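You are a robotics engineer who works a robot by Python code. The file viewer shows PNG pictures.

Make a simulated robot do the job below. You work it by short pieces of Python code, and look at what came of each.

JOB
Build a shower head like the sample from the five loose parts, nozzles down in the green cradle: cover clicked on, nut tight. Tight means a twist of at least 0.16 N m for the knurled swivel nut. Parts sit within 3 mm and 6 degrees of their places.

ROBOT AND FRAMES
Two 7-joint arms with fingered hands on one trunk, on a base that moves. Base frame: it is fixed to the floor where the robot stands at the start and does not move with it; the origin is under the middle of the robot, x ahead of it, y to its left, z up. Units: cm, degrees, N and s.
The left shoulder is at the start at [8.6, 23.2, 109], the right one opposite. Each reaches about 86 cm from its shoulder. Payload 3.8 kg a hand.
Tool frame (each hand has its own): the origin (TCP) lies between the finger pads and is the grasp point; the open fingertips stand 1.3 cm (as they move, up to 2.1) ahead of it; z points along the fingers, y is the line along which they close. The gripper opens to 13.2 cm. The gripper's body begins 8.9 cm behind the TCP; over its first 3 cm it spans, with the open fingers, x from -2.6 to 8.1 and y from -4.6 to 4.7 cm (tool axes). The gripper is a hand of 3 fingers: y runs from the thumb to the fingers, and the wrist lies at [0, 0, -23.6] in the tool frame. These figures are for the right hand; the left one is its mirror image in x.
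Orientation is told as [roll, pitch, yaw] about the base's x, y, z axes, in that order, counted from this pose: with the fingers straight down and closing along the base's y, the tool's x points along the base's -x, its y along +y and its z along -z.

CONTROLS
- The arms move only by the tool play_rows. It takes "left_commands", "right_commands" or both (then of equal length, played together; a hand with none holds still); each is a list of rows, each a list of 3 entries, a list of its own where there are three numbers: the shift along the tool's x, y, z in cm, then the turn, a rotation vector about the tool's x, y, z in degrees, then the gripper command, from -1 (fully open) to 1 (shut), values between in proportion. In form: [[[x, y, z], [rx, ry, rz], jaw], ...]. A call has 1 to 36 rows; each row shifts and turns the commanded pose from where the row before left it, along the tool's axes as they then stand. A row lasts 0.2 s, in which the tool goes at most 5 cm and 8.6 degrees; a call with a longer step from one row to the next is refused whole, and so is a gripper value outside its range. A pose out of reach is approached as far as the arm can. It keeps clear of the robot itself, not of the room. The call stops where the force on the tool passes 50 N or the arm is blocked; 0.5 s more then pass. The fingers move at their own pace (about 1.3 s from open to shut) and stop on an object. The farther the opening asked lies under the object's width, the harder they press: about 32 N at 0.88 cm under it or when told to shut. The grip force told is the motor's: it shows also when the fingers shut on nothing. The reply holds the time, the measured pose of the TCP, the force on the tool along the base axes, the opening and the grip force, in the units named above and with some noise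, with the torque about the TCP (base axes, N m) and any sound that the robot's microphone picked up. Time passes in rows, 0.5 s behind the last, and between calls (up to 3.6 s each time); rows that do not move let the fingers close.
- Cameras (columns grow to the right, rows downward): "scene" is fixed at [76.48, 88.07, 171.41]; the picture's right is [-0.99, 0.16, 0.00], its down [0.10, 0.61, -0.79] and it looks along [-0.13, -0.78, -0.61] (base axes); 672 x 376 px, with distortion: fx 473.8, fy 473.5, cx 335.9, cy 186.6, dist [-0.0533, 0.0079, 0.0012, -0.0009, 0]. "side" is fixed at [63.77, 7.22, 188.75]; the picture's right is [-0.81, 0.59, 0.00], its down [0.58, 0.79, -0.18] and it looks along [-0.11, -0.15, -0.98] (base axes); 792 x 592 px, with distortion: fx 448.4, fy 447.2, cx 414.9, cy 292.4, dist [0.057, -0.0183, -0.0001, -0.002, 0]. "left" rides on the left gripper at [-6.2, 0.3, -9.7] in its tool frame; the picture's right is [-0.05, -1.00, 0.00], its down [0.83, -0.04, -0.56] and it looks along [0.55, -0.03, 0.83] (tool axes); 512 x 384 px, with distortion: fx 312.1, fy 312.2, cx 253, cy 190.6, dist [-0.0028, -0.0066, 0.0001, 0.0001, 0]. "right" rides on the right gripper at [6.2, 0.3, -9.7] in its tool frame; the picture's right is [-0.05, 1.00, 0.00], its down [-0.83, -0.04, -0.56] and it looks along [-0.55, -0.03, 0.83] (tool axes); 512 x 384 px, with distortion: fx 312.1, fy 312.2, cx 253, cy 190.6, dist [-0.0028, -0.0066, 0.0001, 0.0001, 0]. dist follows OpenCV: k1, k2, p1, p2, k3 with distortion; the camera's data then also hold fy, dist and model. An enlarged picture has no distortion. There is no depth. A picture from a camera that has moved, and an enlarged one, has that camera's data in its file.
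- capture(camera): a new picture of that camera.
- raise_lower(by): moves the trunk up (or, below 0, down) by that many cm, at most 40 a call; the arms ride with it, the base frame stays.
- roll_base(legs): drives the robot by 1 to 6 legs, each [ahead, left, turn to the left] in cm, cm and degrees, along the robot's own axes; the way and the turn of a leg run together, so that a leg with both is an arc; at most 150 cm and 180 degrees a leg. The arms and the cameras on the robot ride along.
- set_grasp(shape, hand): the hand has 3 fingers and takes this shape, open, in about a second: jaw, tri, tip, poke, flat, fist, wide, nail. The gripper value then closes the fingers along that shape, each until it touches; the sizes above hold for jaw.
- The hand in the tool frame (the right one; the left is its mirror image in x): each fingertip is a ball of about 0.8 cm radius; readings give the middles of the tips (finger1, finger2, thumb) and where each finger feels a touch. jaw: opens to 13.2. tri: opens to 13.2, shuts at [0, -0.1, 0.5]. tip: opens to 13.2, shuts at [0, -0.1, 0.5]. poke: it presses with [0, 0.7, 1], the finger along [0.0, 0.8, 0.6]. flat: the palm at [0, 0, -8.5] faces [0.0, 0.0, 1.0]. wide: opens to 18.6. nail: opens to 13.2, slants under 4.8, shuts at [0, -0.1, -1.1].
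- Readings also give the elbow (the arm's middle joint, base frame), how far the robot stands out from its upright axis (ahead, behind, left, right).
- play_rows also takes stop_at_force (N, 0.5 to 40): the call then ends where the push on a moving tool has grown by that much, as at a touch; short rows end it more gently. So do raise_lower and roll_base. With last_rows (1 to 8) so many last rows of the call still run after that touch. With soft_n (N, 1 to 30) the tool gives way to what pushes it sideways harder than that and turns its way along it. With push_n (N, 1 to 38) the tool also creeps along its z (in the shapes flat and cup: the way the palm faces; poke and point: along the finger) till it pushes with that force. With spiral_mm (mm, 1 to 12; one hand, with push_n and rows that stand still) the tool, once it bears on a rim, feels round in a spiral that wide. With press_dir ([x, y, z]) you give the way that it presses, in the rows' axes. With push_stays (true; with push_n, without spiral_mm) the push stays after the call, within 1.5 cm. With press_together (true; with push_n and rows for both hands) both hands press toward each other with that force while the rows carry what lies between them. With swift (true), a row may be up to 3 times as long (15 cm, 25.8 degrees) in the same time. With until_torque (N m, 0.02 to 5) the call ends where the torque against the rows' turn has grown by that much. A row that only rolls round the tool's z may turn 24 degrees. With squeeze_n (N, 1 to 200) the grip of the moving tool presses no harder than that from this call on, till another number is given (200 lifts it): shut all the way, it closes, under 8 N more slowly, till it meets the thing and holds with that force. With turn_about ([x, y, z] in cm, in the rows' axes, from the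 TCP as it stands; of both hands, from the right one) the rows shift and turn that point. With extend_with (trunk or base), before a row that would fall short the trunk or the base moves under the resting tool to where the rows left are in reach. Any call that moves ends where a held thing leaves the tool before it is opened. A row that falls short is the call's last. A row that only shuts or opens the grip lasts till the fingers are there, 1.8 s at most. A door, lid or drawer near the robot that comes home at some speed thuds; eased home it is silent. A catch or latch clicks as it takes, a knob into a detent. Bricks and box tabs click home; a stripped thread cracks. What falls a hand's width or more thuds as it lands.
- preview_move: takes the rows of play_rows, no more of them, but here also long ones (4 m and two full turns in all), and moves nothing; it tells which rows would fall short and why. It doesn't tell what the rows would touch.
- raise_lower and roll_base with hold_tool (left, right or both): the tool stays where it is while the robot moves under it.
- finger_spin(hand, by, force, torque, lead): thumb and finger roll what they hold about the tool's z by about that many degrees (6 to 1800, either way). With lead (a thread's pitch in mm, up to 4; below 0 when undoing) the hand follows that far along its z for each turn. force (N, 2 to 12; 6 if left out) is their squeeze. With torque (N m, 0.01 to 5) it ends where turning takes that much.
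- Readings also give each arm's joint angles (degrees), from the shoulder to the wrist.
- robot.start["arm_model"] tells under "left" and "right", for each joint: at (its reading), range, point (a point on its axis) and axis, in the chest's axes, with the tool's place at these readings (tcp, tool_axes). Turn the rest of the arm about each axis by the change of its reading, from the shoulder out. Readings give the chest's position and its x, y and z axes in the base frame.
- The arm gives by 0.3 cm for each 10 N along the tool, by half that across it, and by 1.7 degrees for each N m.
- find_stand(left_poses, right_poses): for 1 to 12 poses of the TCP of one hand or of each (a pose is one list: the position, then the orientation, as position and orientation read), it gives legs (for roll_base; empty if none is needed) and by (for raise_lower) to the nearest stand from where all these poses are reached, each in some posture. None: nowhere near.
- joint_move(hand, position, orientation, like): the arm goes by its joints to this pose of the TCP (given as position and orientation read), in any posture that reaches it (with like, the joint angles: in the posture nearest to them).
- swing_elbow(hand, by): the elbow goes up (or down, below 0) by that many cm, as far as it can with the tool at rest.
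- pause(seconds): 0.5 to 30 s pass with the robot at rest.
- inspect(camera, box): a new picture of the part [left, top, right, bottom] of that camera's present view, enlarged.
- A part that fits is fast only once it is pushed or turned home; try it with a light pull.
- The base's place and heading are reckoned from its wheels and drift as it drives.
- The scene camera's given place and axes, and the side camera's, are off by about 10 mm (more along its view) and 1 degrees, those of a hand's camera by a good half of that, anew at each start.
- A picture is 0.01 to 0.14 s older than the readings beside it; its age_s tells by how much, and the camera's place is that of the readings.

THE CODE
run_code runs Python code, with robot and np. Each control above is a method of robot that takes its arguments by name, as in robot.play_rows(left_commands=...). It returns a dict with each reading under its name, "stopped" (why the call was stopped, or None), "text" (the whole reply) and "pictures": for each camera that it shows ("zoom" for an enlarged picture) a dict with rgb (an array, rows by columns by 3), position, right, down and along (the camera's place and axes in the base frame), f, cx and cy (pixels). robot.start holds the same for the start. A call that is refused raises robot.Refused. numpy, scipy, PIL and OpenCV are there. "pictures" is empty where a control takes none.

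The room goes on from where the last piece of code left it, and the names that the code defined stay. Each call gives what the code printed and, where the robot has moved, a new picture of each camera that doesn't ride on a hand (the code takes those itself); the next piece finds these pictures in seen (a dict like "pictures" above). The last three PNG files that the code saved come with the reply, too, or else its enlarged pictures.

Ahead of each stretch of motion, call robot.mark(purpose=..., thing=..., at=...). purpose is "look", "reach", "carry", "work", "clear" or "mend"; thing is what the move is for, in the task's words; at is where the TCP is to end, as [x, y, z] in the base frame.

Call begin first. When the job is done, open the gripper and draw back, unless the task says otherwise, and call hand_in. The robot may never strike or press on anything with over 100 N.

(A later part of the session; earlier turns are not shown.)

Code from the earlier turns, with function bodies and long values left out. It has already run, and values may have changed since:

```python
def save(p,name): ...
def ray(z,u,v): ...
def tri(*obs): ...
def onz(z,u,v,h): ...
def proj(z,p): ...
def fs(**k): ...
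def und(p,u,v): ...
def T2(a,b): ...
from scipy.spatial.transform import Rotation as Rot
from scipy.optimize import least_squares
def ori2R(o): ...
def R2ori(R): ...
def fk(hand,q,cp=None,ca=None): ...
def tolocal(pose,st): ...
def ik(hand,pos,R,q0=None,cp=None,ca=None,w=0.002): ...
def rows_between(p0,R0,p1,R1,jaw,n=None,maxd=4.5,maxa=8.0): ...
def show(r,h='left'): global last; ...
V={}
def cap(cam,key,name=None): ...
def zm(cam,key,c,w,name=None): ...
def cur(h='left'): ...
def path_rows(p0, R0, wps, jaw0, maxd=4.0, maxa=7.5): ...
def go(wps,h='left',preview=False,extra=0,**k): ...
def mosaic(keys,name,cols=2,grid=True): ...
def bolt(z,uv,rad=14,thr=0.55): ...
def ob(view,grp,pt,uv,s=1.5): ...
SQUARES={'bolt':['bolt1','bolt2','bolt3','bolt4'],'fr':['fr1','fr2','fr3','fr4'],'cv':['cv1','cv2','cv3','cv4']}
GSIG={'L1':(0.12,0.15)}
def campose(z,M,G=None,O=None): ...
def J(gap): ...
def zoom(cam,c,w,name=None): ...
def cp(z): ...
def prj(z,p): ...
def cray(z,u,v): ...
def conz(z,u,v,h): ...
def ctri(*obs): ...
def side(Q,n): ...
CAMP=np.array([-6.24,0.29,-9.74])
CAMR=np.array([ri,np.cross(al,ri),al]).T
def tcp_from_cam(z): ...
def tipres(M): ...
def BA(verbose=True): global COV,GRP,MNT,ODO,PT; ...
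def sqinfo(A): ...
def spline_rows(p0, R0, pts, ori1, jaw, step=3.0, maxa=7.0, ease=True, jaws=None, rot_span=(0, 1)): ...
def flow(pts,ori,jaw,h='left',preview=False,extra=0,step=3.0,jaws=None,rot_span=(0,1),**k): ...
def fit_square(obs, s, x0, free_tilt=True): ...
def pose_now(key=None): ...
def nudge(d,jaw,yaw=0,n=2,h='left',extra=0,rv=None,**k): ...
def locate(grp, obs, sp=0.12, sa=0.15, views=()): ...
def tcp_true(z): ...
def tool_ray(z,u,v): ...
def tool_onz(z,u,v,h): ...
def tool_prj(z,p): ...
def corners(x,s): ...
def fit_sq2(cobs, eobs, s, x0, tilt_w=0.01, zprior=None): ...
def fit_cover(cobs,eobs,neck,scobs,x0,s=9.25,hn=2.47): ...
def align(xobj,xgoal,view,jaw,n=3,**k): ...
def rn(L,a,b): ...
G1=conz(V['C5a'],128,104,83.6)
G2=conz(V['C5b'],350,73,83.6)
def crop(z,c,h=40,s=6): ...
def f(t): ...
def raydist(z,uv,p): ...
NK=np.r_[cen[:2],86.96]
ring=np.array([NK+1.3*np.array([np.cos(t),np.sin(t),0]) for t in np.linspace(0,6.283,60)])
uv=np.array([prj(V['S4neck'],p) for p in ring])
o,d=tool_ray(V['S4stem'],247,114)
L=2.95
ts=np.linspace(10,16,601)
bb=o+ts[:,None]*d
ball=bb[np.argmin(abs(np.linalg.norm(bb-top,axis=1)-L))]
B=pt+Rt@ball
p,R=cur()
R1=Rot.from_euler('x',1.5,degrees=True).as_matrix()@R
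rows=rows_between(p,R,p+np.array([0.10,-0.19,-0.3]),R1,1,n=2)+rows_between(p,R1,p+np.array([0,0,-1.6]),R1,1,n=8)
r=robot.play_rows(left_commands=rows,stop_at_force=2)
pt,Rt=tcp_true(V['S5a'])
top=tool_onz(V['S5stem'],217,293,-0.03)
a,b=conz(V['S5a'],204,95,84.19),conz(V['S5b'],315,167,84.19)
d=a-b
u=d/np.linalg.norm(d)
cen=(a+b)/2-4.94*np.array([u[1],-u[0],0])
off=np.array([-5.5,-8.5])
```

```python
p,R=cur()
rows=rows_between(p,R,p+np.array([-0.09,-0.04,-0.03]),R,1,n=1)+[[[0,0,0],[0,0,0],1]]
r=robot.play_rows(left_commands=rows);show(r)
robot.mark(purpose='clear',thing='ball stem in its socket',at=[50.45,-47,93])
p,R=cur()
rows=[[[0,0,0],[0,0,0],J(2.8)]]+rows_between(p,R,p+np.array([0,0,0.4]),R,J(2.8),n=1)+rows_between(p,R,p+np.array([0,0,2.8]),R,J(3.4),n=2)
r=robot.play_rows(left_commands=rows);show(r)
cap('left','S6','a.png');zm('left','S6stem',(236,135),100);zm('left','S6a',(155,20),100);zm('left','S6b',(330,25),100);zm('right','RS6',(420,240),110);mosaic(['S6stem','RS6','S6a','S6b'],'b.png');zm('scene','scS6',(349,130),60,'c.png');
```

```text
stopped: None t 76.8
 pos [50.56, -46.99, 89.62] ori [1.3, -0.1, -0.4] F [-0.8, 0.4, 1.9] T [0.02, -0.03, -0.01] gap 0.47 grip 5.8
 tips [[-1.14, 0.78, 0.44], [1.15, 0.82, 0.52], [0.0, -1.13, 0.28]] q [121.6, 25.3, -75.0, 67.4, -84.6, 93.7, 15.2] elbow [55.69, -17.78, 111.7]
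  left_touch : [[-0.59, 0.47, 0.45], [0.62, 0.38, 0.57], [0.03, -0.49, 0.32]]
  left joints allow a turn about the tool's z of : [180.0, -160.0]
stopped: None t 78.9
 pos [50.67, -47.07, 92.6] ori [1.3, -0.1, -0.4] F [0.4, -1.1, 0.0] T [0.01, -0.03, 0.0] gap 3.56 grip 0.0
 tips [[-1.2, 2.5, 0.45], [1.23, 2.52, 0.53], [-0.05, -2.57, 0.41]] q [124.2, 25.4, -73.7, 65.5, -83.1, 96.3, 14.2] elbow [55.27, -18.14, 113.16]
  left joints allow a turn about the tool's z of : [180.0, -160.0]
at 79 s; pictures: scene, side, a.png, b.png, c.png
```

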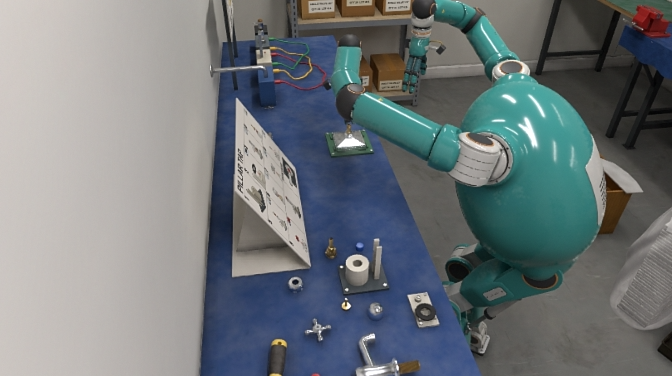

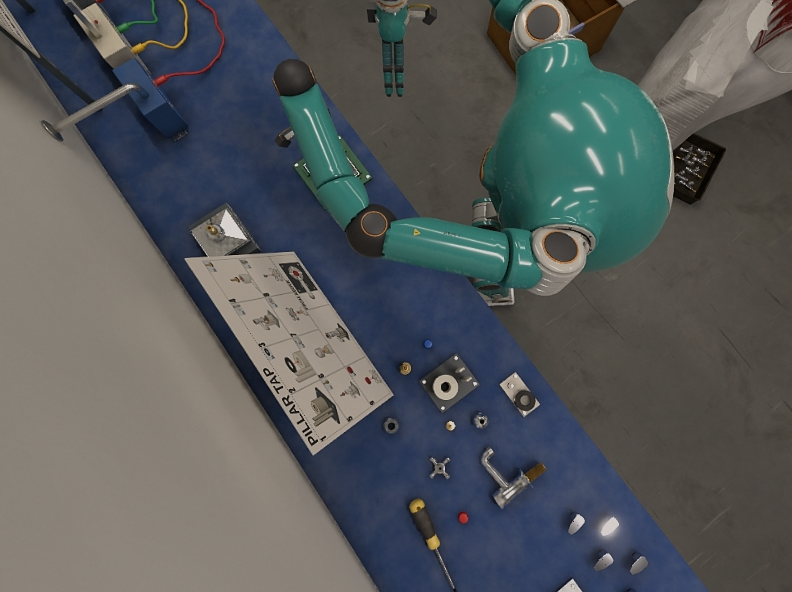

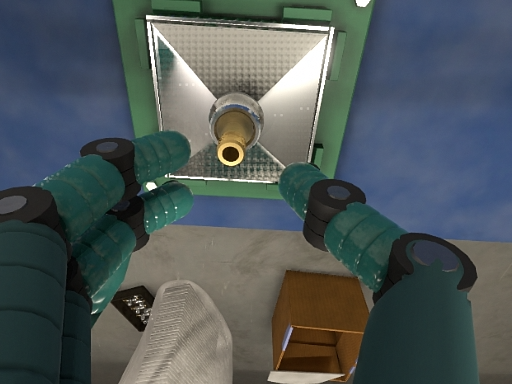

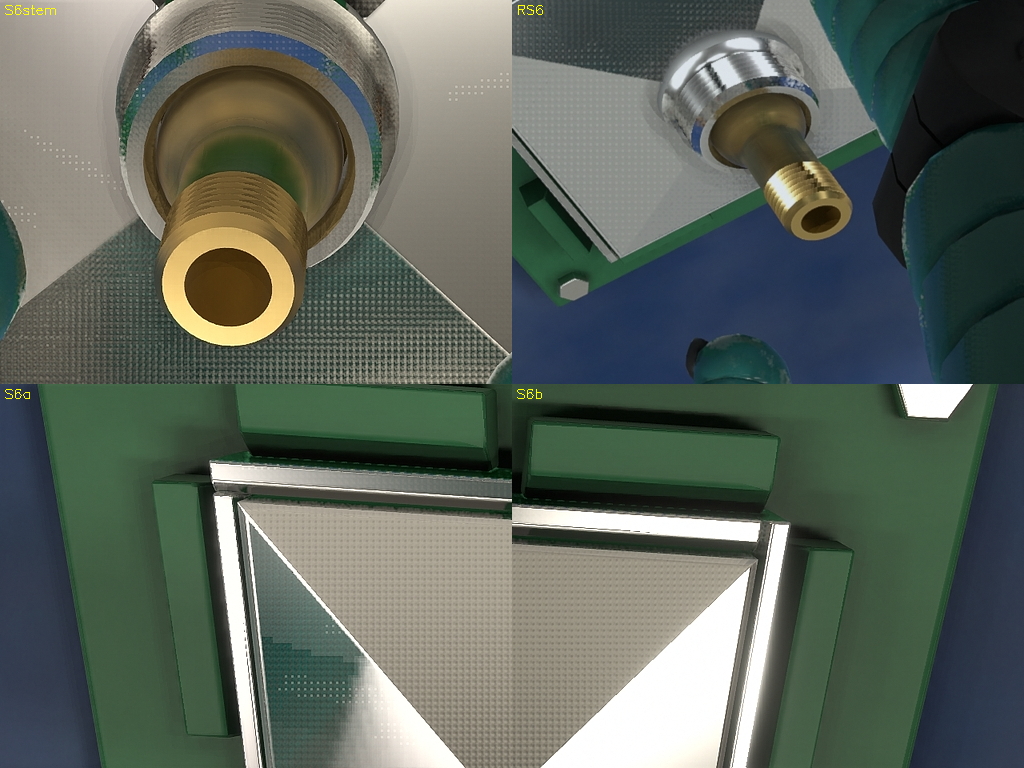

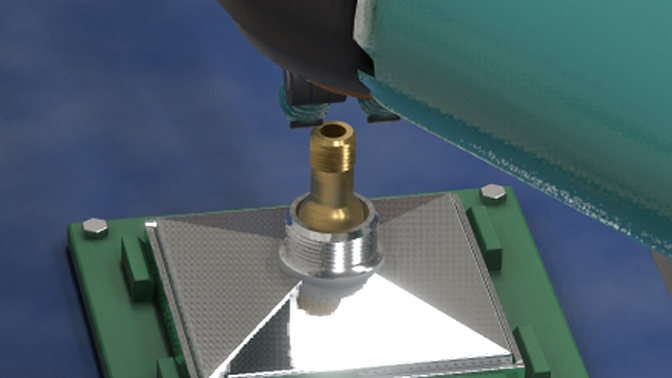

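```python
locate('S6',[('S6a',G1,(153,96),2),('S6b',G2,(341,167),2)],views=['S6stem','S6'])
a,b=conz(V['S6a'],210,76,84.19),conz(V['S6b'],278,139,84.19);d=a-b;u=d/np.linalg.norm(d);cen=(a+b)/2-4.94*np.array([u[1],-u[0],0]);print('frame centre',cen,np.linalg.norm(d))
print('neck',conz(V['S6stem'],249,159,86.96),'stem top',ctri((V['RS6'],312+5.5,217+8.5),(V['S6stem'],228,286)))
print('poster corner',conz(V['M1'],277,263,82.4),conz(V['M1'],115,269,82.4))
robot.mark(purpose='reach',thing='knurled swivel nut',at=[74.5,12.1,88])
r=flow([[53.5,-38,96.5],[60.5,-10,99],[66,10.5,98],[72.5,13,94],[74.5,12.1,88]],[0,0,90],J(5.4),step=3.5,jaws=([0,0.3,1],[J(3.4),J(5.4),J(5.4)]),rot_span=(0.03,0.75))
cap('left','N1','a.png');zm('left','N1nut',(238,125),110,'b.png');zm('scene','scN1',(296,278),60,'c.png');
```

```text
S6 [-0.03  0.12  0.14  0.04 -0.01 -0.01] res [-0.4  -0.03  0.23  0.18]
frame centre [ 50.53 -46.77  84.19] 9.902373016032806
neck [ 50.57 -46.76  86.96] stem top (array([ 50.55, -46.72,  89.81]), array([0.04, 0.04]))
poster corner [89.42  6.46 82.4 ] [76.66  6.75 82.4 ]
22 rows: every row is in reach
stopped: None t 83.8
 pos [73.95, 12.27, 87.97] ori [0.3, -0.4, 90.3] F [0.0, -0.4, 0.3] T [-0.01, -0.01, 0.0] gap 5.4 grip 0.1
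 tips [[-1.26, 3.44, 0.41], [1.17, 3.53, 0.56], [-0.04, -3.59, 0.37]] q [104.5, 121.9, -89.2, 104.6, -74.2, 78.0, 41.6] elbow [50.09, 29.3, 117.04]
  left joints allow a turn about the tool's z of : [210.0, -130.0]
at 84 s; pictures: scene, side, a.png, b.png, c.png
```

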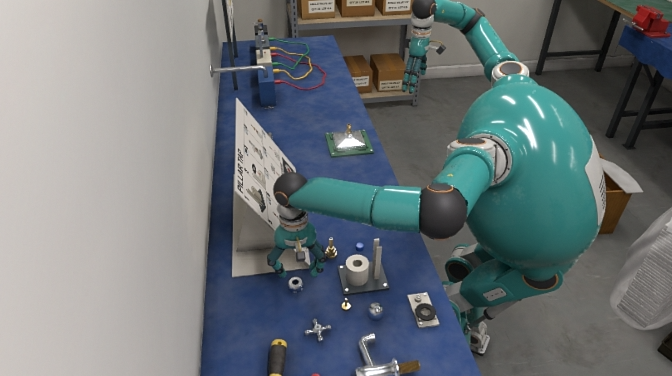

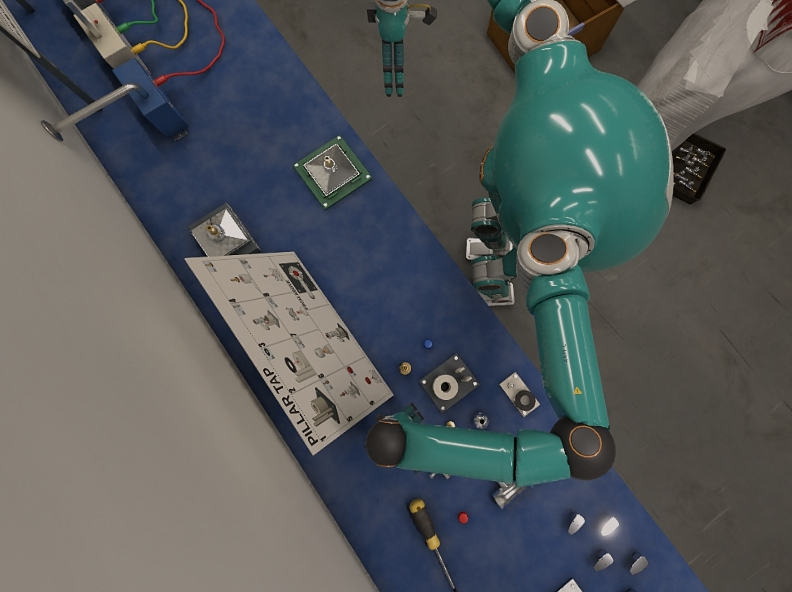

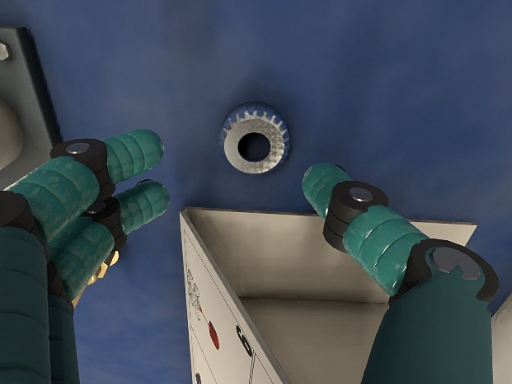

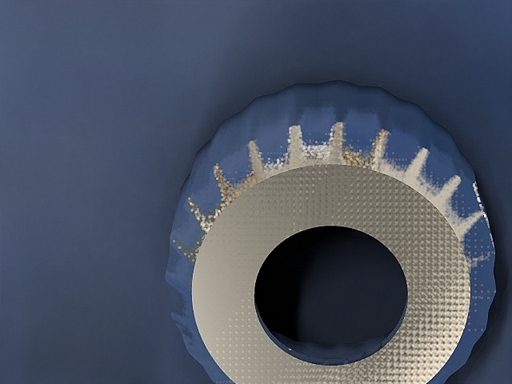

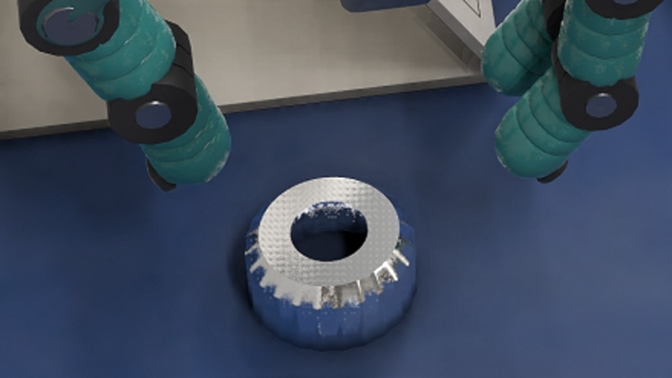

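```python
zm('left','N1nut2',(254,139),105,'a.png')
ob('N1nut','N1','nuttop',(331,296),1.5);ob('scN1','scene','nuttop',(328.5,231.5),2);GSIG['N1']=(0.08,0.12)
BA(False);nt=PT['nuttop'];print(nt,GRP['N1'])
rad=lambda z,uv,h: np.linalg.norm((conz(V[z],*uv,nt[2]-h)-nt)[:2]).round(2)
print('hole',rad('N1nut',(254,296),0),'flat',rad('N1nut',(192,296),0),'outer',[(h,rad('N1nut',(165,262),h),rad('N1nut',(497,270),h)) for h in (0.4,0.6,0.8)])
print('bottom edge',[(h,rad('N1nut',(338,80),h),rad('scN1',(330,350),h)) for h in (1.5,1.6,1.7,1.8,1.9)])
print('shoulder',[(h,rad('N1nut',(338,122),h),rad('scN1',(330,305),h)) for h in (0.3,0.4,0.5,0.6)])
print(tcp_true(V['N1nut'])[0],R2ori(tcp_true(V['N1nut'])[1]))
```

```text
bolt centre [ 50.36 -46.81  83.11] side 12.766 yaw -0.51
fr centre [ 52.92 -28.    83.34] side 9.915 yaw 22.61
cv centre [55.06 -9.69 82.98] side 9.246 yaw 30.58
g centre [ 46.29 -22.81  83.38] side 9.861 yaw 13.53
mat centre [87.32 17.95 82.61] side 9.149 yaw -6.94
[74.54 11.83 83.8 ] [ 0.01 -0.04  0.02 -0.01 -0.   -0.  ]
hole 0.83 flat 1.49 outer [(0.4, np.float64(1.82), np.float64(1.82)), (0.6, np.float64(1.83), np.float64(1.84)), (0.8, np.float64(1.85), np.float64(1.86))]
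bottom edge [(1.5, np.float64(1.86), np.float64(1.97)), (1.6, np.float64(1.83), np.float64(1.89)), (1.7, np.float64(1.8), np.float64(1.81)), (1.8, np.float64(1.77), np.float64(1.73)), (1.9, np.float64(1.74), np.float64(1.64))]
shoulder [(0.3, np.float64(1.81), np.float64(1.75)), (0.4, np.float64(1.78), np.float64(1.67)), (0.5, np.float64(1.74), np.float64(1.59)), (0.6, np.float64(1.71), np.float64(1.5))]
[73.77 12.14 87.9 ] [ 0.31 -0.36 90.26]
at 84 s; pictures: a.png
```

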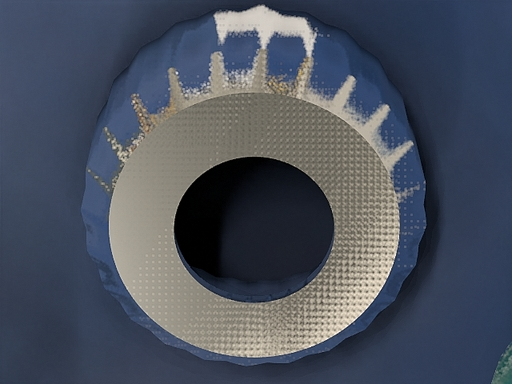

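```python
pn=0.7*tcp_true(V['N1nut'])[0]+0.3*cur()[0];yt=ori2R([0,0,90.3])[:,1]
tg=np.r_[(nt-0.12*yt)[:2],83.85]
robot.mark(purpose='reach',thing='knurled swivel nut',at=[tg[0],tg[1],83.55])
r=nudge(tg-pn,J(4.7),rv=[-0.3,0.3,0],n=5,stop_at_force=3)
cap('left','N2','a.png');zm('left','N2nut',(236,168),140,'b.png');zm('scene','scN2',(296,280),60,'c.png');print(tg,tcp_from_cam(V['N2'])[0],prj(V['N2nut'],nt))
```

```text
stopped: None t 85.8
 pos [74.78, 11.83, 84.01] ori [0.4, 0.3, 90.3] F [0.3, 0.4, 0.0] T [0.0, -0.02, -0.02] gap 4.74 grip 0.1
 tips [[-1.24, 3.24, 0.45], [1.21, 3.21, 0.55], [-0.02, -3.18, 0.35]] q [101.1, 118.7, -92.6, 102.7, -74.4, 70.9, 41.0] elbow [51.72, 28.37, 116.85]
  left joints allow a turn about the tool's z of : [210.0, -130.0]
[74.66 11.83 83.85] [74.79 11.84 84.05] [229.48 243.13]
at 86 s; pictures: scene, side, a.png, b.png, c.png
```

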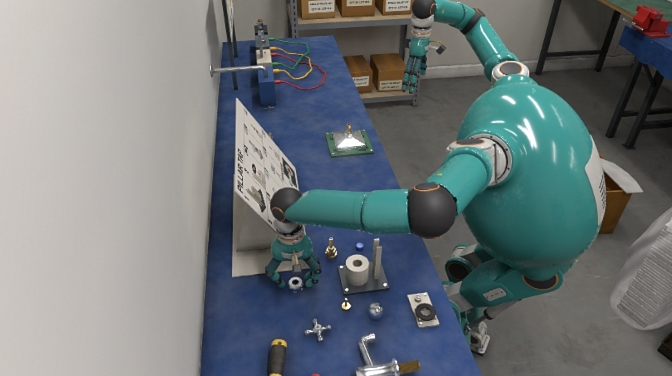

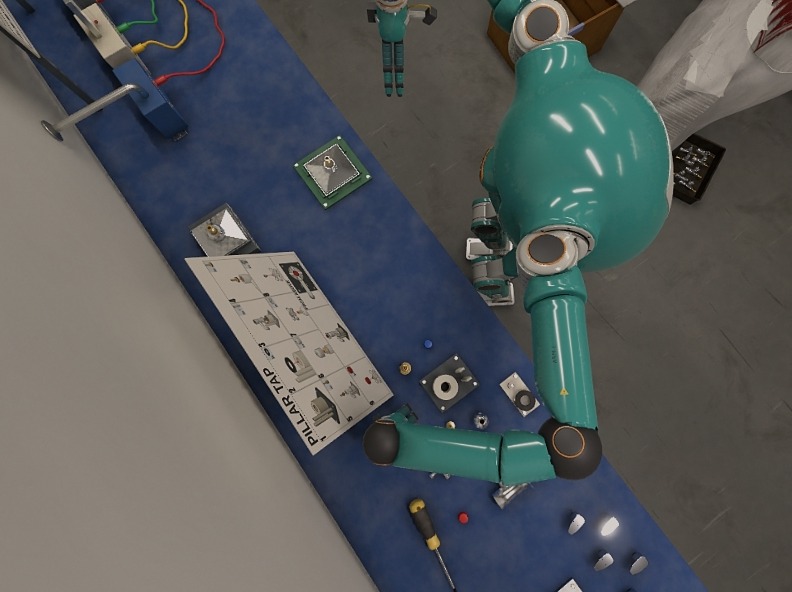

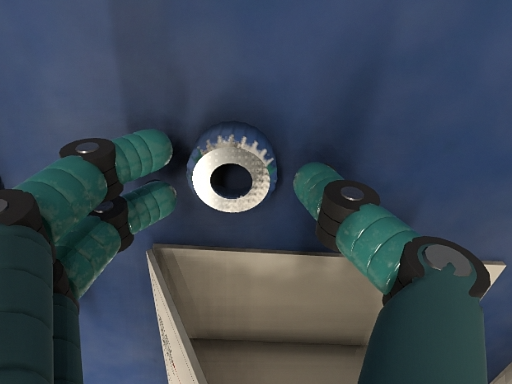

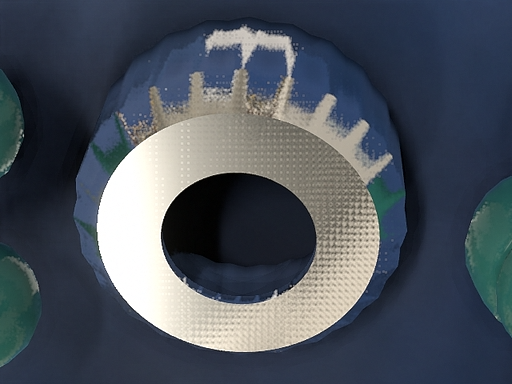

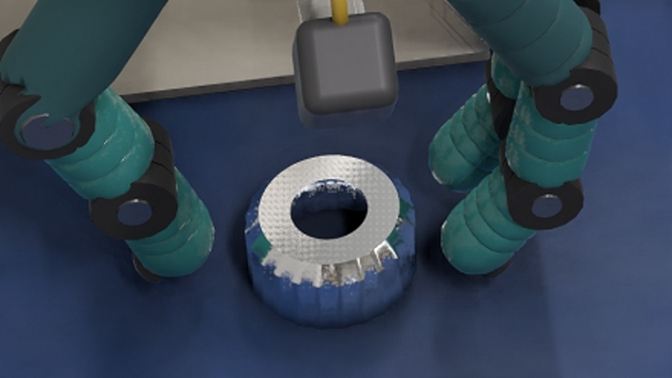

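```python
def circ(c,R,r,n=720):
    t=np.linspace(0,2*np.pi,n,endpoint=False);return c+r*(np.outer(np.cos(t),R[:,0])+np.outer(np.sin(t),R[:,1]))
def tool_prj_many(z,Pp):
    M=MNT['left'];o=CAMP+CAMR@M[:3];R=CAMR@Rot.from_rotvec(np.radians(M[3:])).as_matrix()
    q=(Pp-o)@R;return np.c_[z['cx']+z['f']*q[:,0]/q[:,2],z['cy']+z['f']*q[:,1]/q[:,2]]
def fit_rings(view,boxes,x0,tw=0.0):
    def f(x):
        R=Rot.from_euler('xy',x[3:5],degrees=True).as_matrix();r=[]
        for rr,bx in boxes:
            uv=tool_prj_many(V[view],circ(x[:3],R,rr));e=np.r_[uv[:,0].min(),uv[:,0].max(),uv[:,1].min(),uv[:,1].max()]
            r+=[a-b for a,b in zip(e,bx) if b is not None]
        return np.r_[r,x[3:5]*tw]
    s=least_squares(f,x0,diff_step=None,x_scale=[1,1,1,10,10]);return s.x,s.fun
xn,e=fit_rings('N2nut',[(0.83,(161,317,173,304)),(1.49,(97,381,112,352))],[0,0.1,0.25,0,0]);print(xn,e)
xn2,e=fit_rings('N2nut',[(0.83,(161,317,173,304)),(1.49,(97,381,112,352))],[0,0.1,0.25,0,0],tw=5);print(xn2,e)
```

```text
[-0.11  0.14  0.12  2.51 -0.7 ] [-0.83  0.7  -1.19  0.49  0.43 -0.3   0.84 -0.15  0.   -0.  ]
[-0.08  0.13  0.17 -0.   -0.02] [-0.54  0.84 -1.32  0.56  0.36 -0.66  0.73  0.06 -0.   -0.12]
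at 86 s; pictures: none, as the robot has not moved
```

```python
r=robot.play_rows(left_commands=[[[-0.08,0,0.25],[0,0,0],J(4.7)],[[0,0,0.17],[0,0,0],J(4.7)],[[0,0,0],[0,0,0],J(4.7)]],stop_at_force=3);show(r)
r=robot.play_rows(left_commands=[[[0,0,0],[0,0,0],1]],squeeze_n=12);show(r)
cap('left','N3','a.png');zm('left','N3nut',(236,172),140,'b.png');zm('scene','scN3',(296,280),60,'c.png');
```

```text
stopped: None t 86.6
 pos [74.96, 11.79, 83.61] ori [0.4, 0.3, 90.3] F [-0.4, 1.3, 0.0] T [-0.01, 0.0, 0.0] gap 4.74 grip 0.1
 tips [[-1.24, 3.24, 0.45], [1.21, 3.21, 0.55], [-0.02, -3.18, 0.35]] q [100.8, 118.3, -92.8, 102.5, -74.4, 70.3, 40.9] elbow [51.62, 28.13, 116.47]
  left joints allow a turn about the tool's z of : [210.0, -130.0]
stopped: None t 87.9
 pos [74.97, 11.81, 83.62] ori [0.3, 0.2, 90.3] F [-0.2, -0.1, 0.4] T [-0.01, -0.05, -0.05] gap 2.97 grip 9.1
 tips [[-1.24, 2.27, 0.53], [1.2, 2.2, 0.47], [-0.01, -2.27, 0.43]] q [100.8, 118.4, -92.8, 102.5, -74.4, 70.3, 40.9] elbow [51.62, 28.13, 116.47]
  left_mean force : [-0.27, 0.18, 0.0]
  left_touch : [[-0.76, 1.7, 0.54], [0.8, 1.63, 0.52], [-0.08, -1.58, 0.43]]
  right_mean force : [0.06, -0.05, -0.05]
  left joints allow a turn about the tool's z of : [210.0, -130.0]
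at 88 s; pictures: scene, side, a.png, b.png, c.png
```

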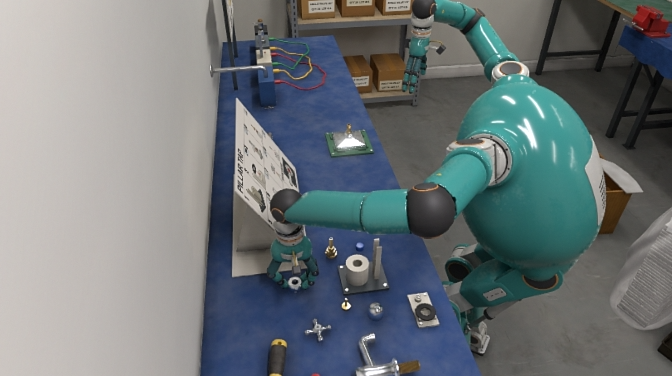

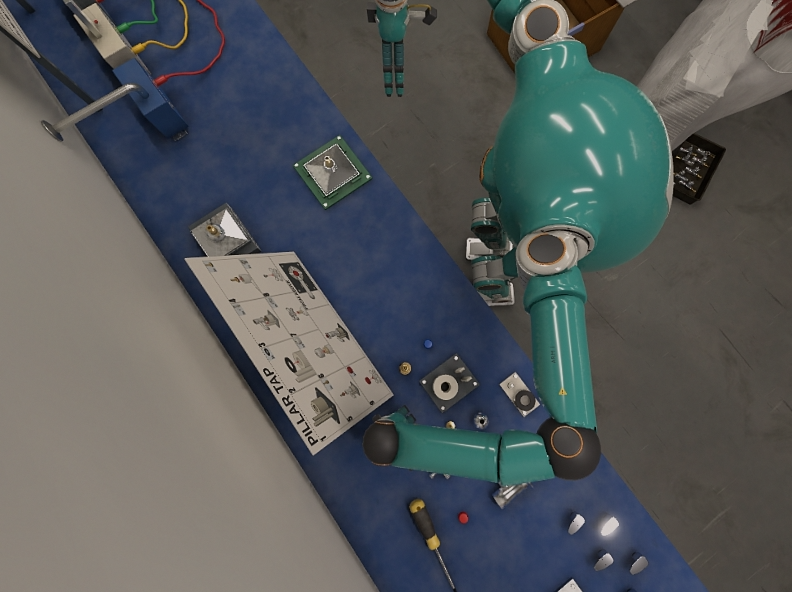

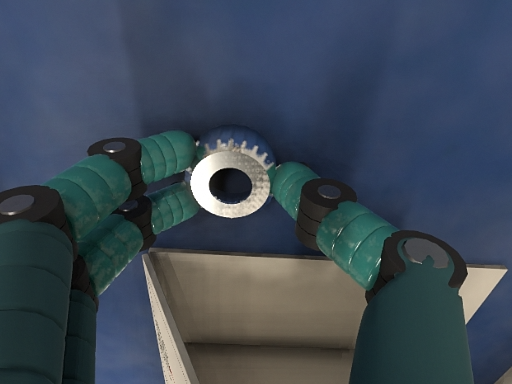

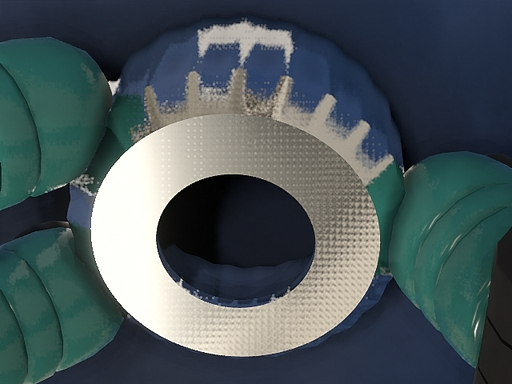

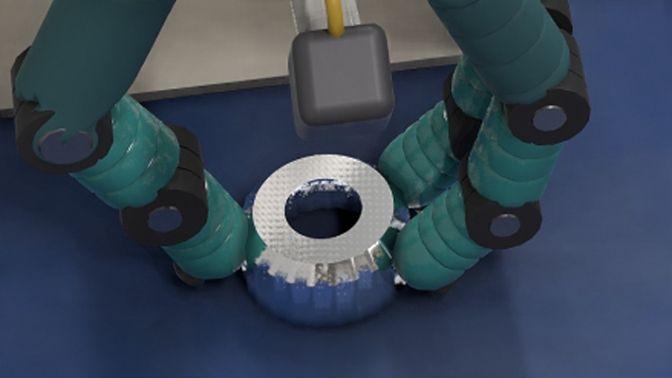

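```python
xn3,e=fit_rings('N3nut',[(0.83,(156,316,174,307)),(1.49,(91,381,114,357))],[0,0.1,-0.2,0,0],tw=5);print(xn3,e)
YN=142
tg=np.array([50.55,-46.74,92.2])-ori2R([0,0,YN])@np.r_[xn3[:2],0];print(tg)
robot.mark(purpose='carry',thing='swivel nut over the stem onto the neck',at=list(tg))
r=flow([[74.8,12.0,86.5],[72.5,13,93],[66,10.5,98.5],[60.5,-10,99],[52.5,-40,96],tg],[0,0,YN],1,step=3.2,rot_span=(0.2,0.92),extra=1)
cap('left','N4','a.png');zm('left','N4nut',(236,172),140,'b.png');zm('scene','scN4',(349,125),60,'c.png');
```

```text
[-0.07  0.15 -0.16  0.   -0.  ] [-0.29  0.61 -0.29  1.21  0.17 -0.49 -0.09 -0.82  0.01 -0.02]
[ 50.69 -46.67  92.2 ]
26 rows: every row is in reach
stopped: None t 93.4
 pos [50.59, -46.66, 92.35] ori [-0.1, -0.1, 141.9] F [-0.2, -0.8, 0.0] T [-0.01, 0.01, 0.01] gap 2.82 grip 12.0
 tips [[-1.24, 2.27, 0.53], [1.2, 2.14, 0.53], [0.01, -2.19, 0.43]] q [126.1, 28.0, -78.4, 69.3, -79.3, 92.0, 157.8] elbow [55.91, -17.02, 114.54]
  left_touch : [[-0.87, 1.69, 0.51], [0.9, 1.65, 0.53], [0.03, -1.58, 0.36]]
  left joints allow a turn about the tool's z of : [330.0, -10.0]
at 93 s; pictures: scene, side, a.png, b.png, c.png
```

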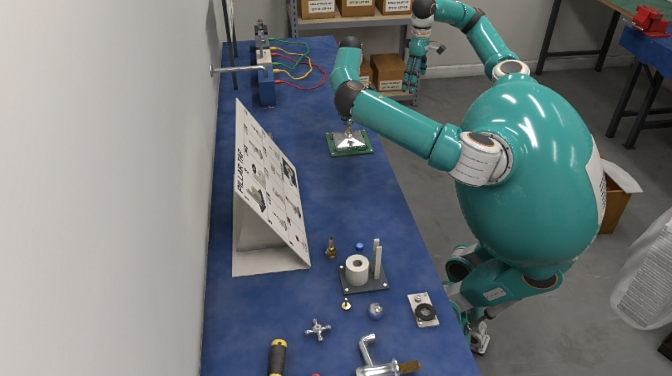

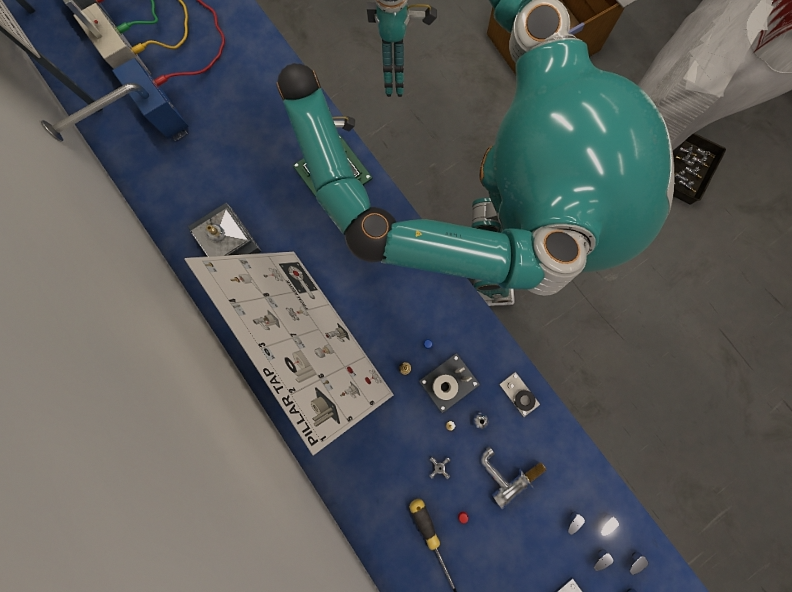

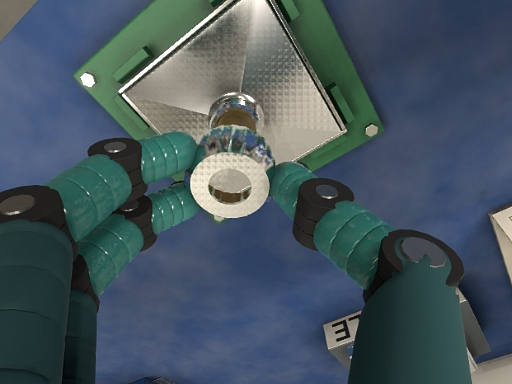

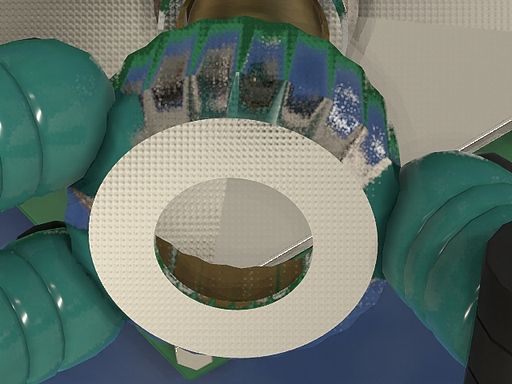

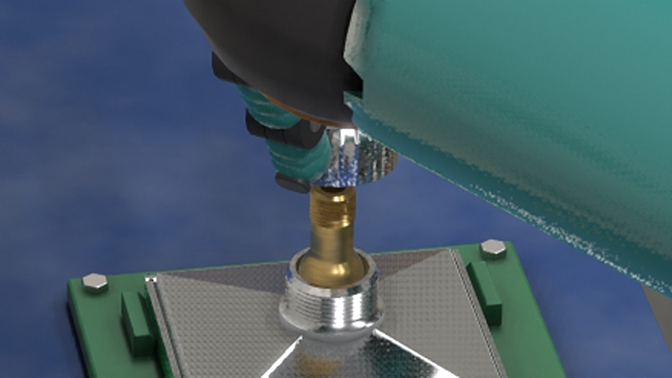

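```python
zm('left','N4b1',(100,85),85);zm('left','N4b2',(360,130),85);zm('left','N4neck',(236,115),85);zm('right','RN4',(425,255),130)
mosaic(['N4b1','N4b2','N4neck','RN4'],'a.png')
for k in SQUARES['bolt']: print(k,prj(V['N4'],PT[k]),prj(V['N4b1'],PT[k]),prj(V['N4b2'],PT[k]),prj(V['N4nut'],PT[k]))
```

```text
bolt1 [89.66 78.73] [194.25 156.46] [-1366.43  -114.84] [-278.63 -150.69]
bolt2 [268.09 -79.78] [1255.56 -786.34] [ -298.26 -1063.73] [ 373.34 -729.85]
bolt3 [373.23 128.77] [1880.96  454.16] [331.18 184.78] [757.53  32.19]
bolt4 [220.6  215.27] [973.09 968.66] [-582.56  702.61] [199.81 348.26]
at 93 s; pictures: a.png
```

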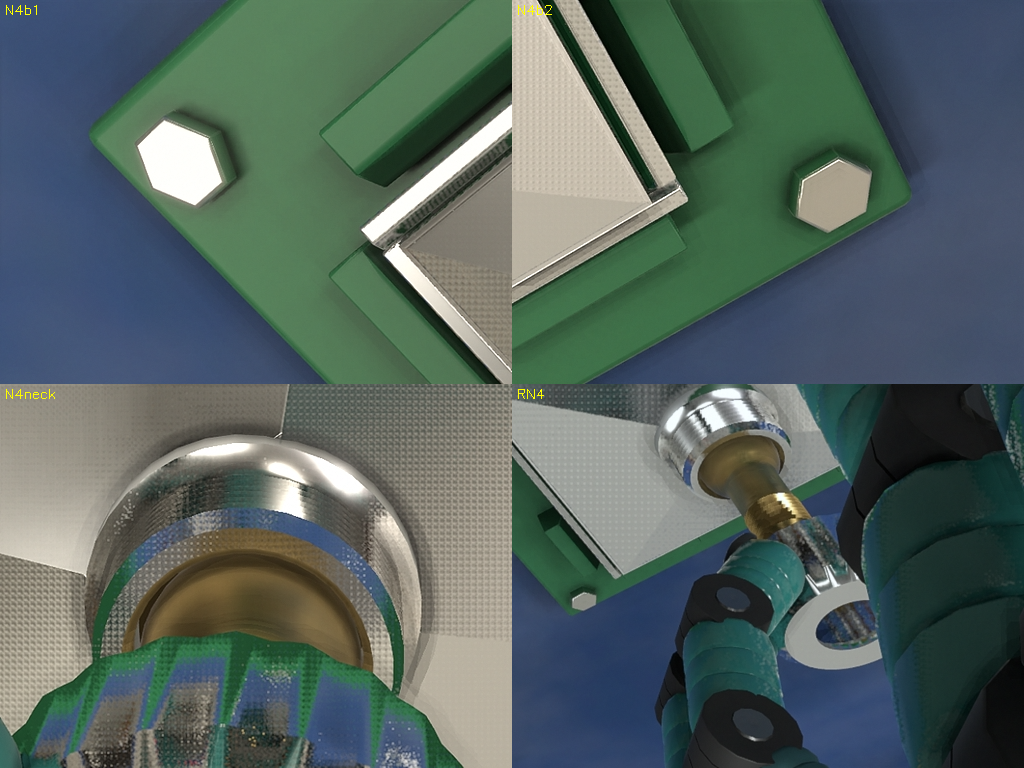

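```python
locate('N4',[('N4b1',PT['bolt1'],(179,163),1.5),('N4b2',PT['bolt3'],(324,196),1.5),('N4nut',PT['bolt4'],(194,355),2.5)],views=['N4neck','N4'])
a,b=conz(V['N4b1'],361,231,84.19),conz(V['N4b2'],176,201,84.19);print('frame corners',a,b,'centre',(a+b)/2,np.linalg.norm(a-b)/2**.5)
NK=np.r_[((a+b)/2)[:2],86.96];uv=np.array([prj(V['N4neck'],p) for p in circ(NK,np.eye(3),1.3,90)]);print(uv.min(0),uv.max(0),'seen top 144, right 392')
pt,Rt=tcp_true(V['N4nut']);print('tcp',pt,R2ori(Rt))
for tw in (0,0.3,5):
    xn4,e=fit_rings('N4nut',[(0.83,(154,313,177,309)),(1.49,(88,378,118,358))],[0,0.1,-0.2,0,0],tw=tw);print(xn4,e,'world',pt+Rt@xn4[:3])
print('right cam: hole centre seen (342,241); predicted',prj(V['RN4'],pt+Rt@xn4[:3])+np.array([-4.7,-7.2]))
```

```text
N4 [ 0.02  0.11 -0.14  0.02  0.02  0.11] res [ 0.12  0.26  0.03 -0.3  -0.12 -0.36]
frame corners [ 45.43 -51.62  84.19] [ 55.33 -41.87  84.19] centre [ 50.38 -46.74  84.19] 9.823679745456792
[ 99.22 141.03] [396.14 418.99] seen top 144, right 392
tcp [ 50.47 -46.56  92.31] [ -0.16   0.05 142.04]
[-0.03  0.17 -0.15 -1.42 -0.59] [-0.79  0.88 -0.01  0.94  0.47 -0.56 -0.22 -0.71 -0.   -0.  ] world [ 50.34 -46.68  92.46]
[-0.03  0.17 -0.15 -0.41 -0.68] [-0.88  0.79 -0.01  0.95  0.58 -0.49 -0.24 -0.7  -0.12 -0.2 ] world [ 50.34 -46.68  92.46]
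[-0.02  0.18 -0.13 -0.01 -0.08] [-0.68  0.51 -0.33  1.24  1.06 -0.89 -0.71 -0.1  -0.06 -0.4 ] world [ 50.35 -46.69  92.44]
right cam: hole centre seen (342,241); predicted [335.52 233.9 ]
at 93 s; pictures: none, as the robot has not moved
```

```python
r=nudge([0.07,-0.08,-2.05],1,n=5,stop_at_force=2.5)
cap('left','N5','a.png');zm('left','N5nut',(236,172),140,'b.png');zm('right','RN5',(425,255),130,'c.png');
```

```text
stopped: None t 94.8
 pos [50.45, -46.53, 90.19] ori [0.0, 0.0, 142.0] F [-0.6, -0.1, 0.2] T [0.03, -0.01, -0.01] gap 2.71 grip 11.7
 tips [[-1.2, 2.22, 0.54], [1.2, 2.14, 0.53], [0.01, -2.19, 0.43]] q [124.3, 27.8, -79.2, 70.3, -80.6, 90.1, 158.3] elbow [56.17, -16.94, 113.59]
  left_touch : [[-0.86, 1.71, 0.6], [0.93, 1.51, 0.44], [-0.05, -1.57, 0.37]]
  left joints allow a turn about the tool's z of : [330.0, -10.0]
at 95 s; pictures: scene, side, a.png, b.png, c.png
```

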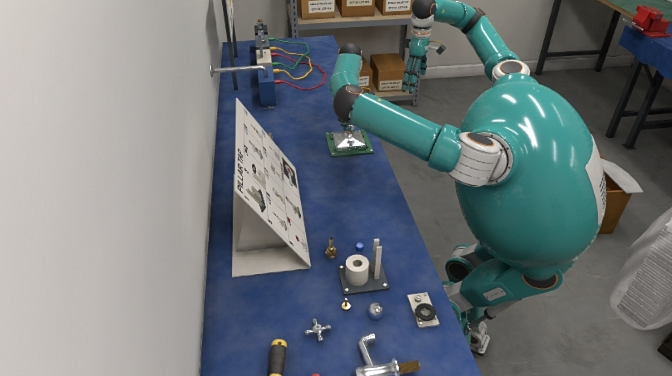

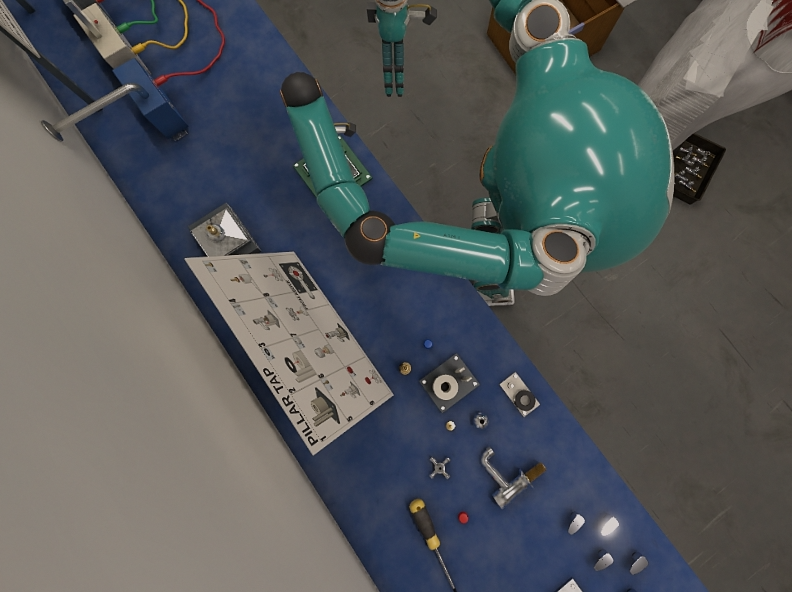

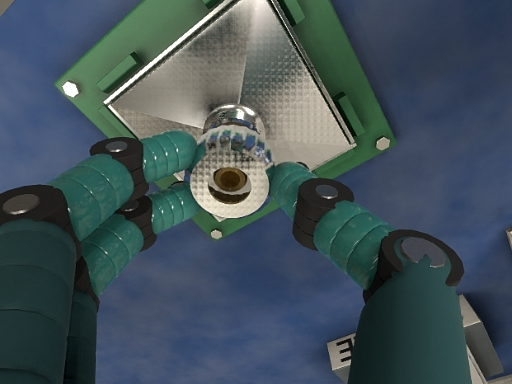

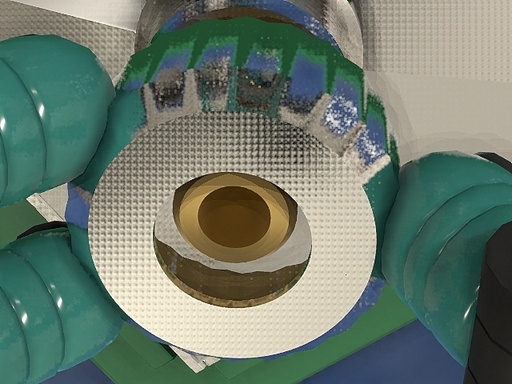

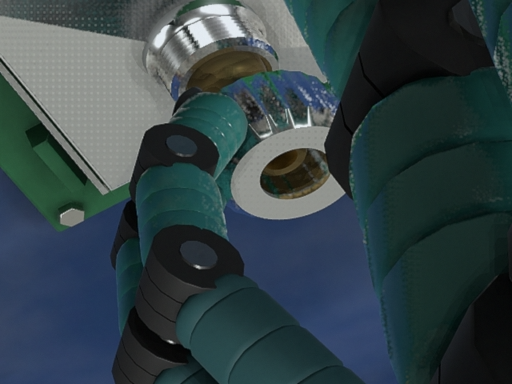

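```python
xn5,e=fit_rings('N5nut',[(0.83,(153,312,172,307)),(1.49,(87,377,112,358))],[0,0.1,-0.2,0,0],tw=0.3);print(xn5,e)
zm('left','N5b1',(75,90),85);zm('left','N5b2',(380,143),85);zm('left','N5b3',(216,234),85);mosaic(['N5b1','N5b2','N5b3'],'a.png')
for h in (0.3,0.4,0.5): print(h,tool_onz(V['N5nut'],234,216,h))
print(tcp_from_cam(V['N5'])[0])
```

```text
[-0.06  0.19 -0.14 -0.31  1.25] [-0.91  0.8   0.04  1.25  0.57 -0.46 -0.3  -0.99 -0.09  0.38]
0.3 [-0.12  0.2   0.3 ]
0.4 [-0.06  0.2   0.4 ]
0.5 [0.01 0.21 0.5 ]
[ 50.57 -46.67  90.2 ]
at 95 s; pictures: a.png
```

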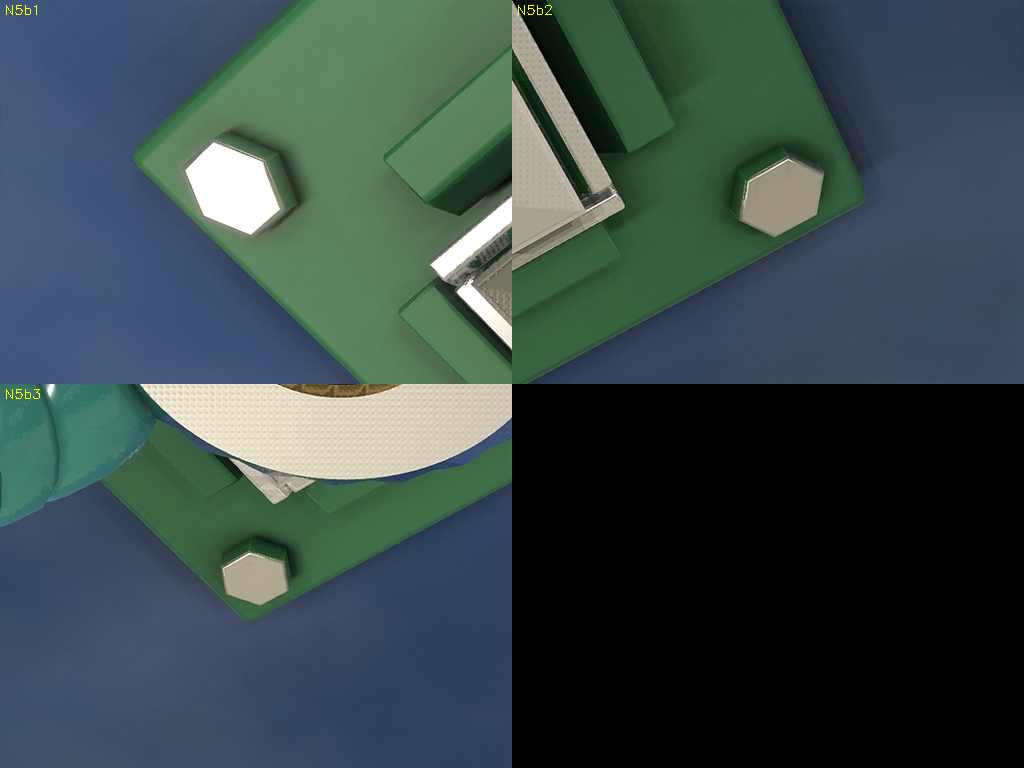

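```python
locate('N5',[('N5b1',PT['bolt1'],(232,188),1.5),('N5b2',PT['bolt3'],(271,198),1.5),('N5b3',PT['bolt4'],(255,195),1.5)],views=['N5nut','N5'])
pt,Rt=tcp_true(V['N5nut']);print('tcp',pt,'nut',pt+Rt@xn5[:3]);a,b=conz(V['N5b1'],430,266,84.15),conz(V['N5b2'],112,208,84.15);print('frame',(a+b)/2,np.linalg.norm(a-b)/2**.5,conz(V['N5b3'],277,120,84.15))
r=nudge([0.0,-0.04,-3.0],1,n=12,stop_at_force=3)
cap('left','N6','a.png');zm('left','N6nut',(236,182),140,'b.png');zm('scene','scN6',(349,132),50,'c.png');
```

```text
N5 [-0.04  0.1   0.    0.03  0.08  0.16] res [-0.04  0.59  0.48 -0.32 -0.45 -0.49]
tcp [ 50.53 -46.57  90.21] nut [ 50.37 -46.68  90.34]
frame [ 50.39 -46.75  84.15] 9.833309874987137 [ 55.29 -51.69  84.15]
stopped: stopped in row 12 (left hand): the force on the tool changed by as much as was asked; the commanded pose now lies on the row's line, as far along as the tool got t 97.7
 pos [50.55, -46.71, 87.73] ori [0.0, 0.0, 142.0] F [-1.5, -0.1, 0.5] T [0.03, 0.03, -0.03] gap 2.8 grip 11.5
 tips [[-1.21, 2.25, 0.58], [1.2, 2.14, 0.53], [0.01, -2.19, 0.43]] q [122.3, 27.3, -80.3, 70.7, -82.0, 88.0, 158.5] elbow [56.08, -17.21, 112.08]
  left_touch : [[-0.82, 1.71, 0.44], [0.95, 1.6, 0.57], [0.03, -1.58, 0.38]]
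  left joints allow a turn about the tool's z of : [330.0, -10.0]
  stopped in row 12 (left hand) : the force on the tool changed by as much as was asked; the commanded pose now lies on the row's line, as far along as the tool got
at 98 s; pictures: scene, side, a.png, b.png, c.png
```

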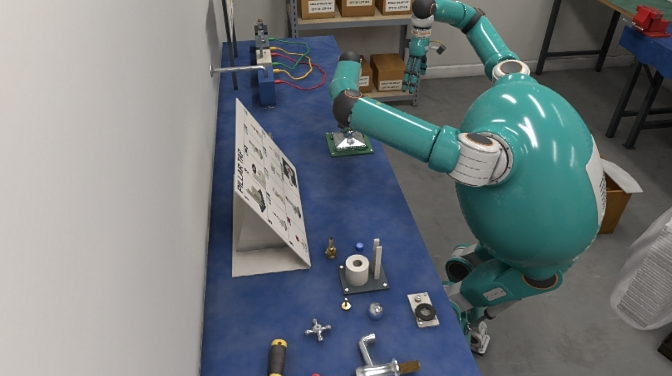

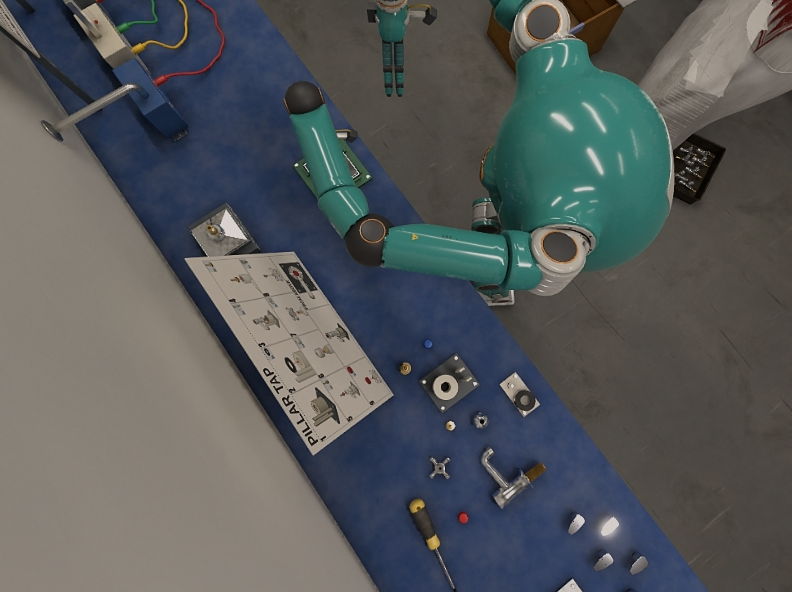

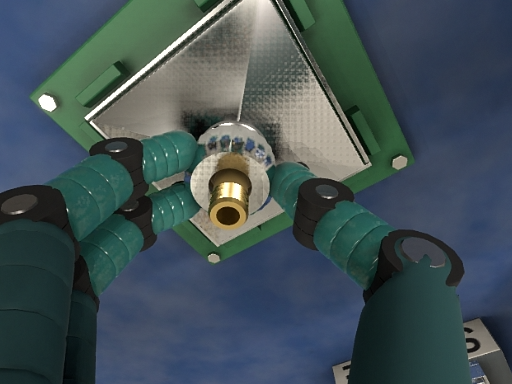

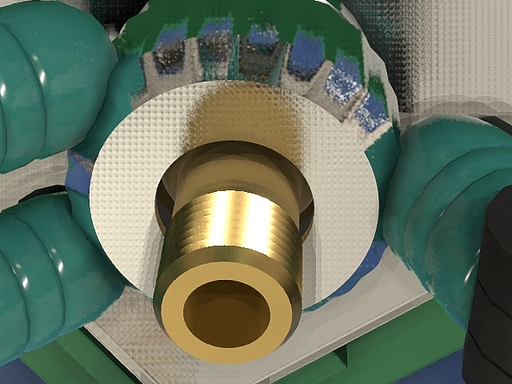

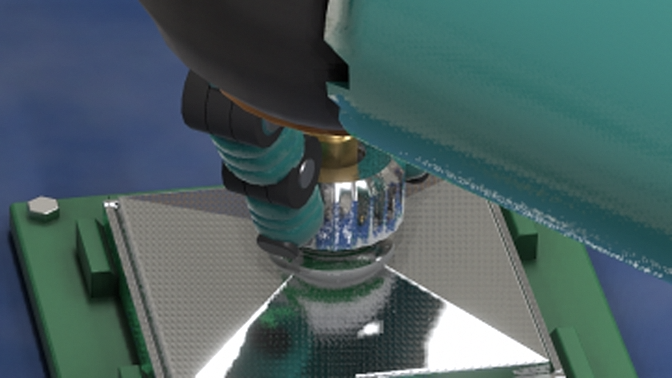

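```python
robot.mark(purpose='work',thing='screw the swivel nut tight',at=[50.4,-46.8,87.4])
AX=[-0.05,0.16,0.0]
rows=[[[0,0,0],[0,0,a],1] for a in [6,10]+[14]*21+[8]]
print(sum(r[1][2] for r in rows))
r=robot.play_rows(left_commands=rows,push_n=4,until_torque=0.12,turn_about=AX);show(r)
cap('left','N7','a.png');zm('left','N7nut',(236,182),140,'b.png');zm('scene','scN7',(349,132),50,'c.png');
```

```text
318
stopped: None t 103.0
 pos [50.51, -46.68, 87.7] ori [0.1, -0.3, -176.2] F [-0.9, -1.8, 2.3] T [-0.06, -0.02, 0.03] gap 2.81 grip 12.0
 tips [[-1.21, 2.25, 0.58], [1.2, 2.14, 0.53], [0.01, -2.19, 0.43]] q [117.9, 26.5, -73.0, 71.0, -88.0, 92.5, -159.3] elbow [56.65, -17.3, 109.77]
  left_touch : [[-0.88, 1.68, 0.46], [0.96, 1.6, 0.5], [0.04, -1.59, 0.41]]
  left joints allow a turn about the tool's z of : [10.0, -330.0]
at 103 s; pictures: scene, side, a.png, b.png, c.png
```

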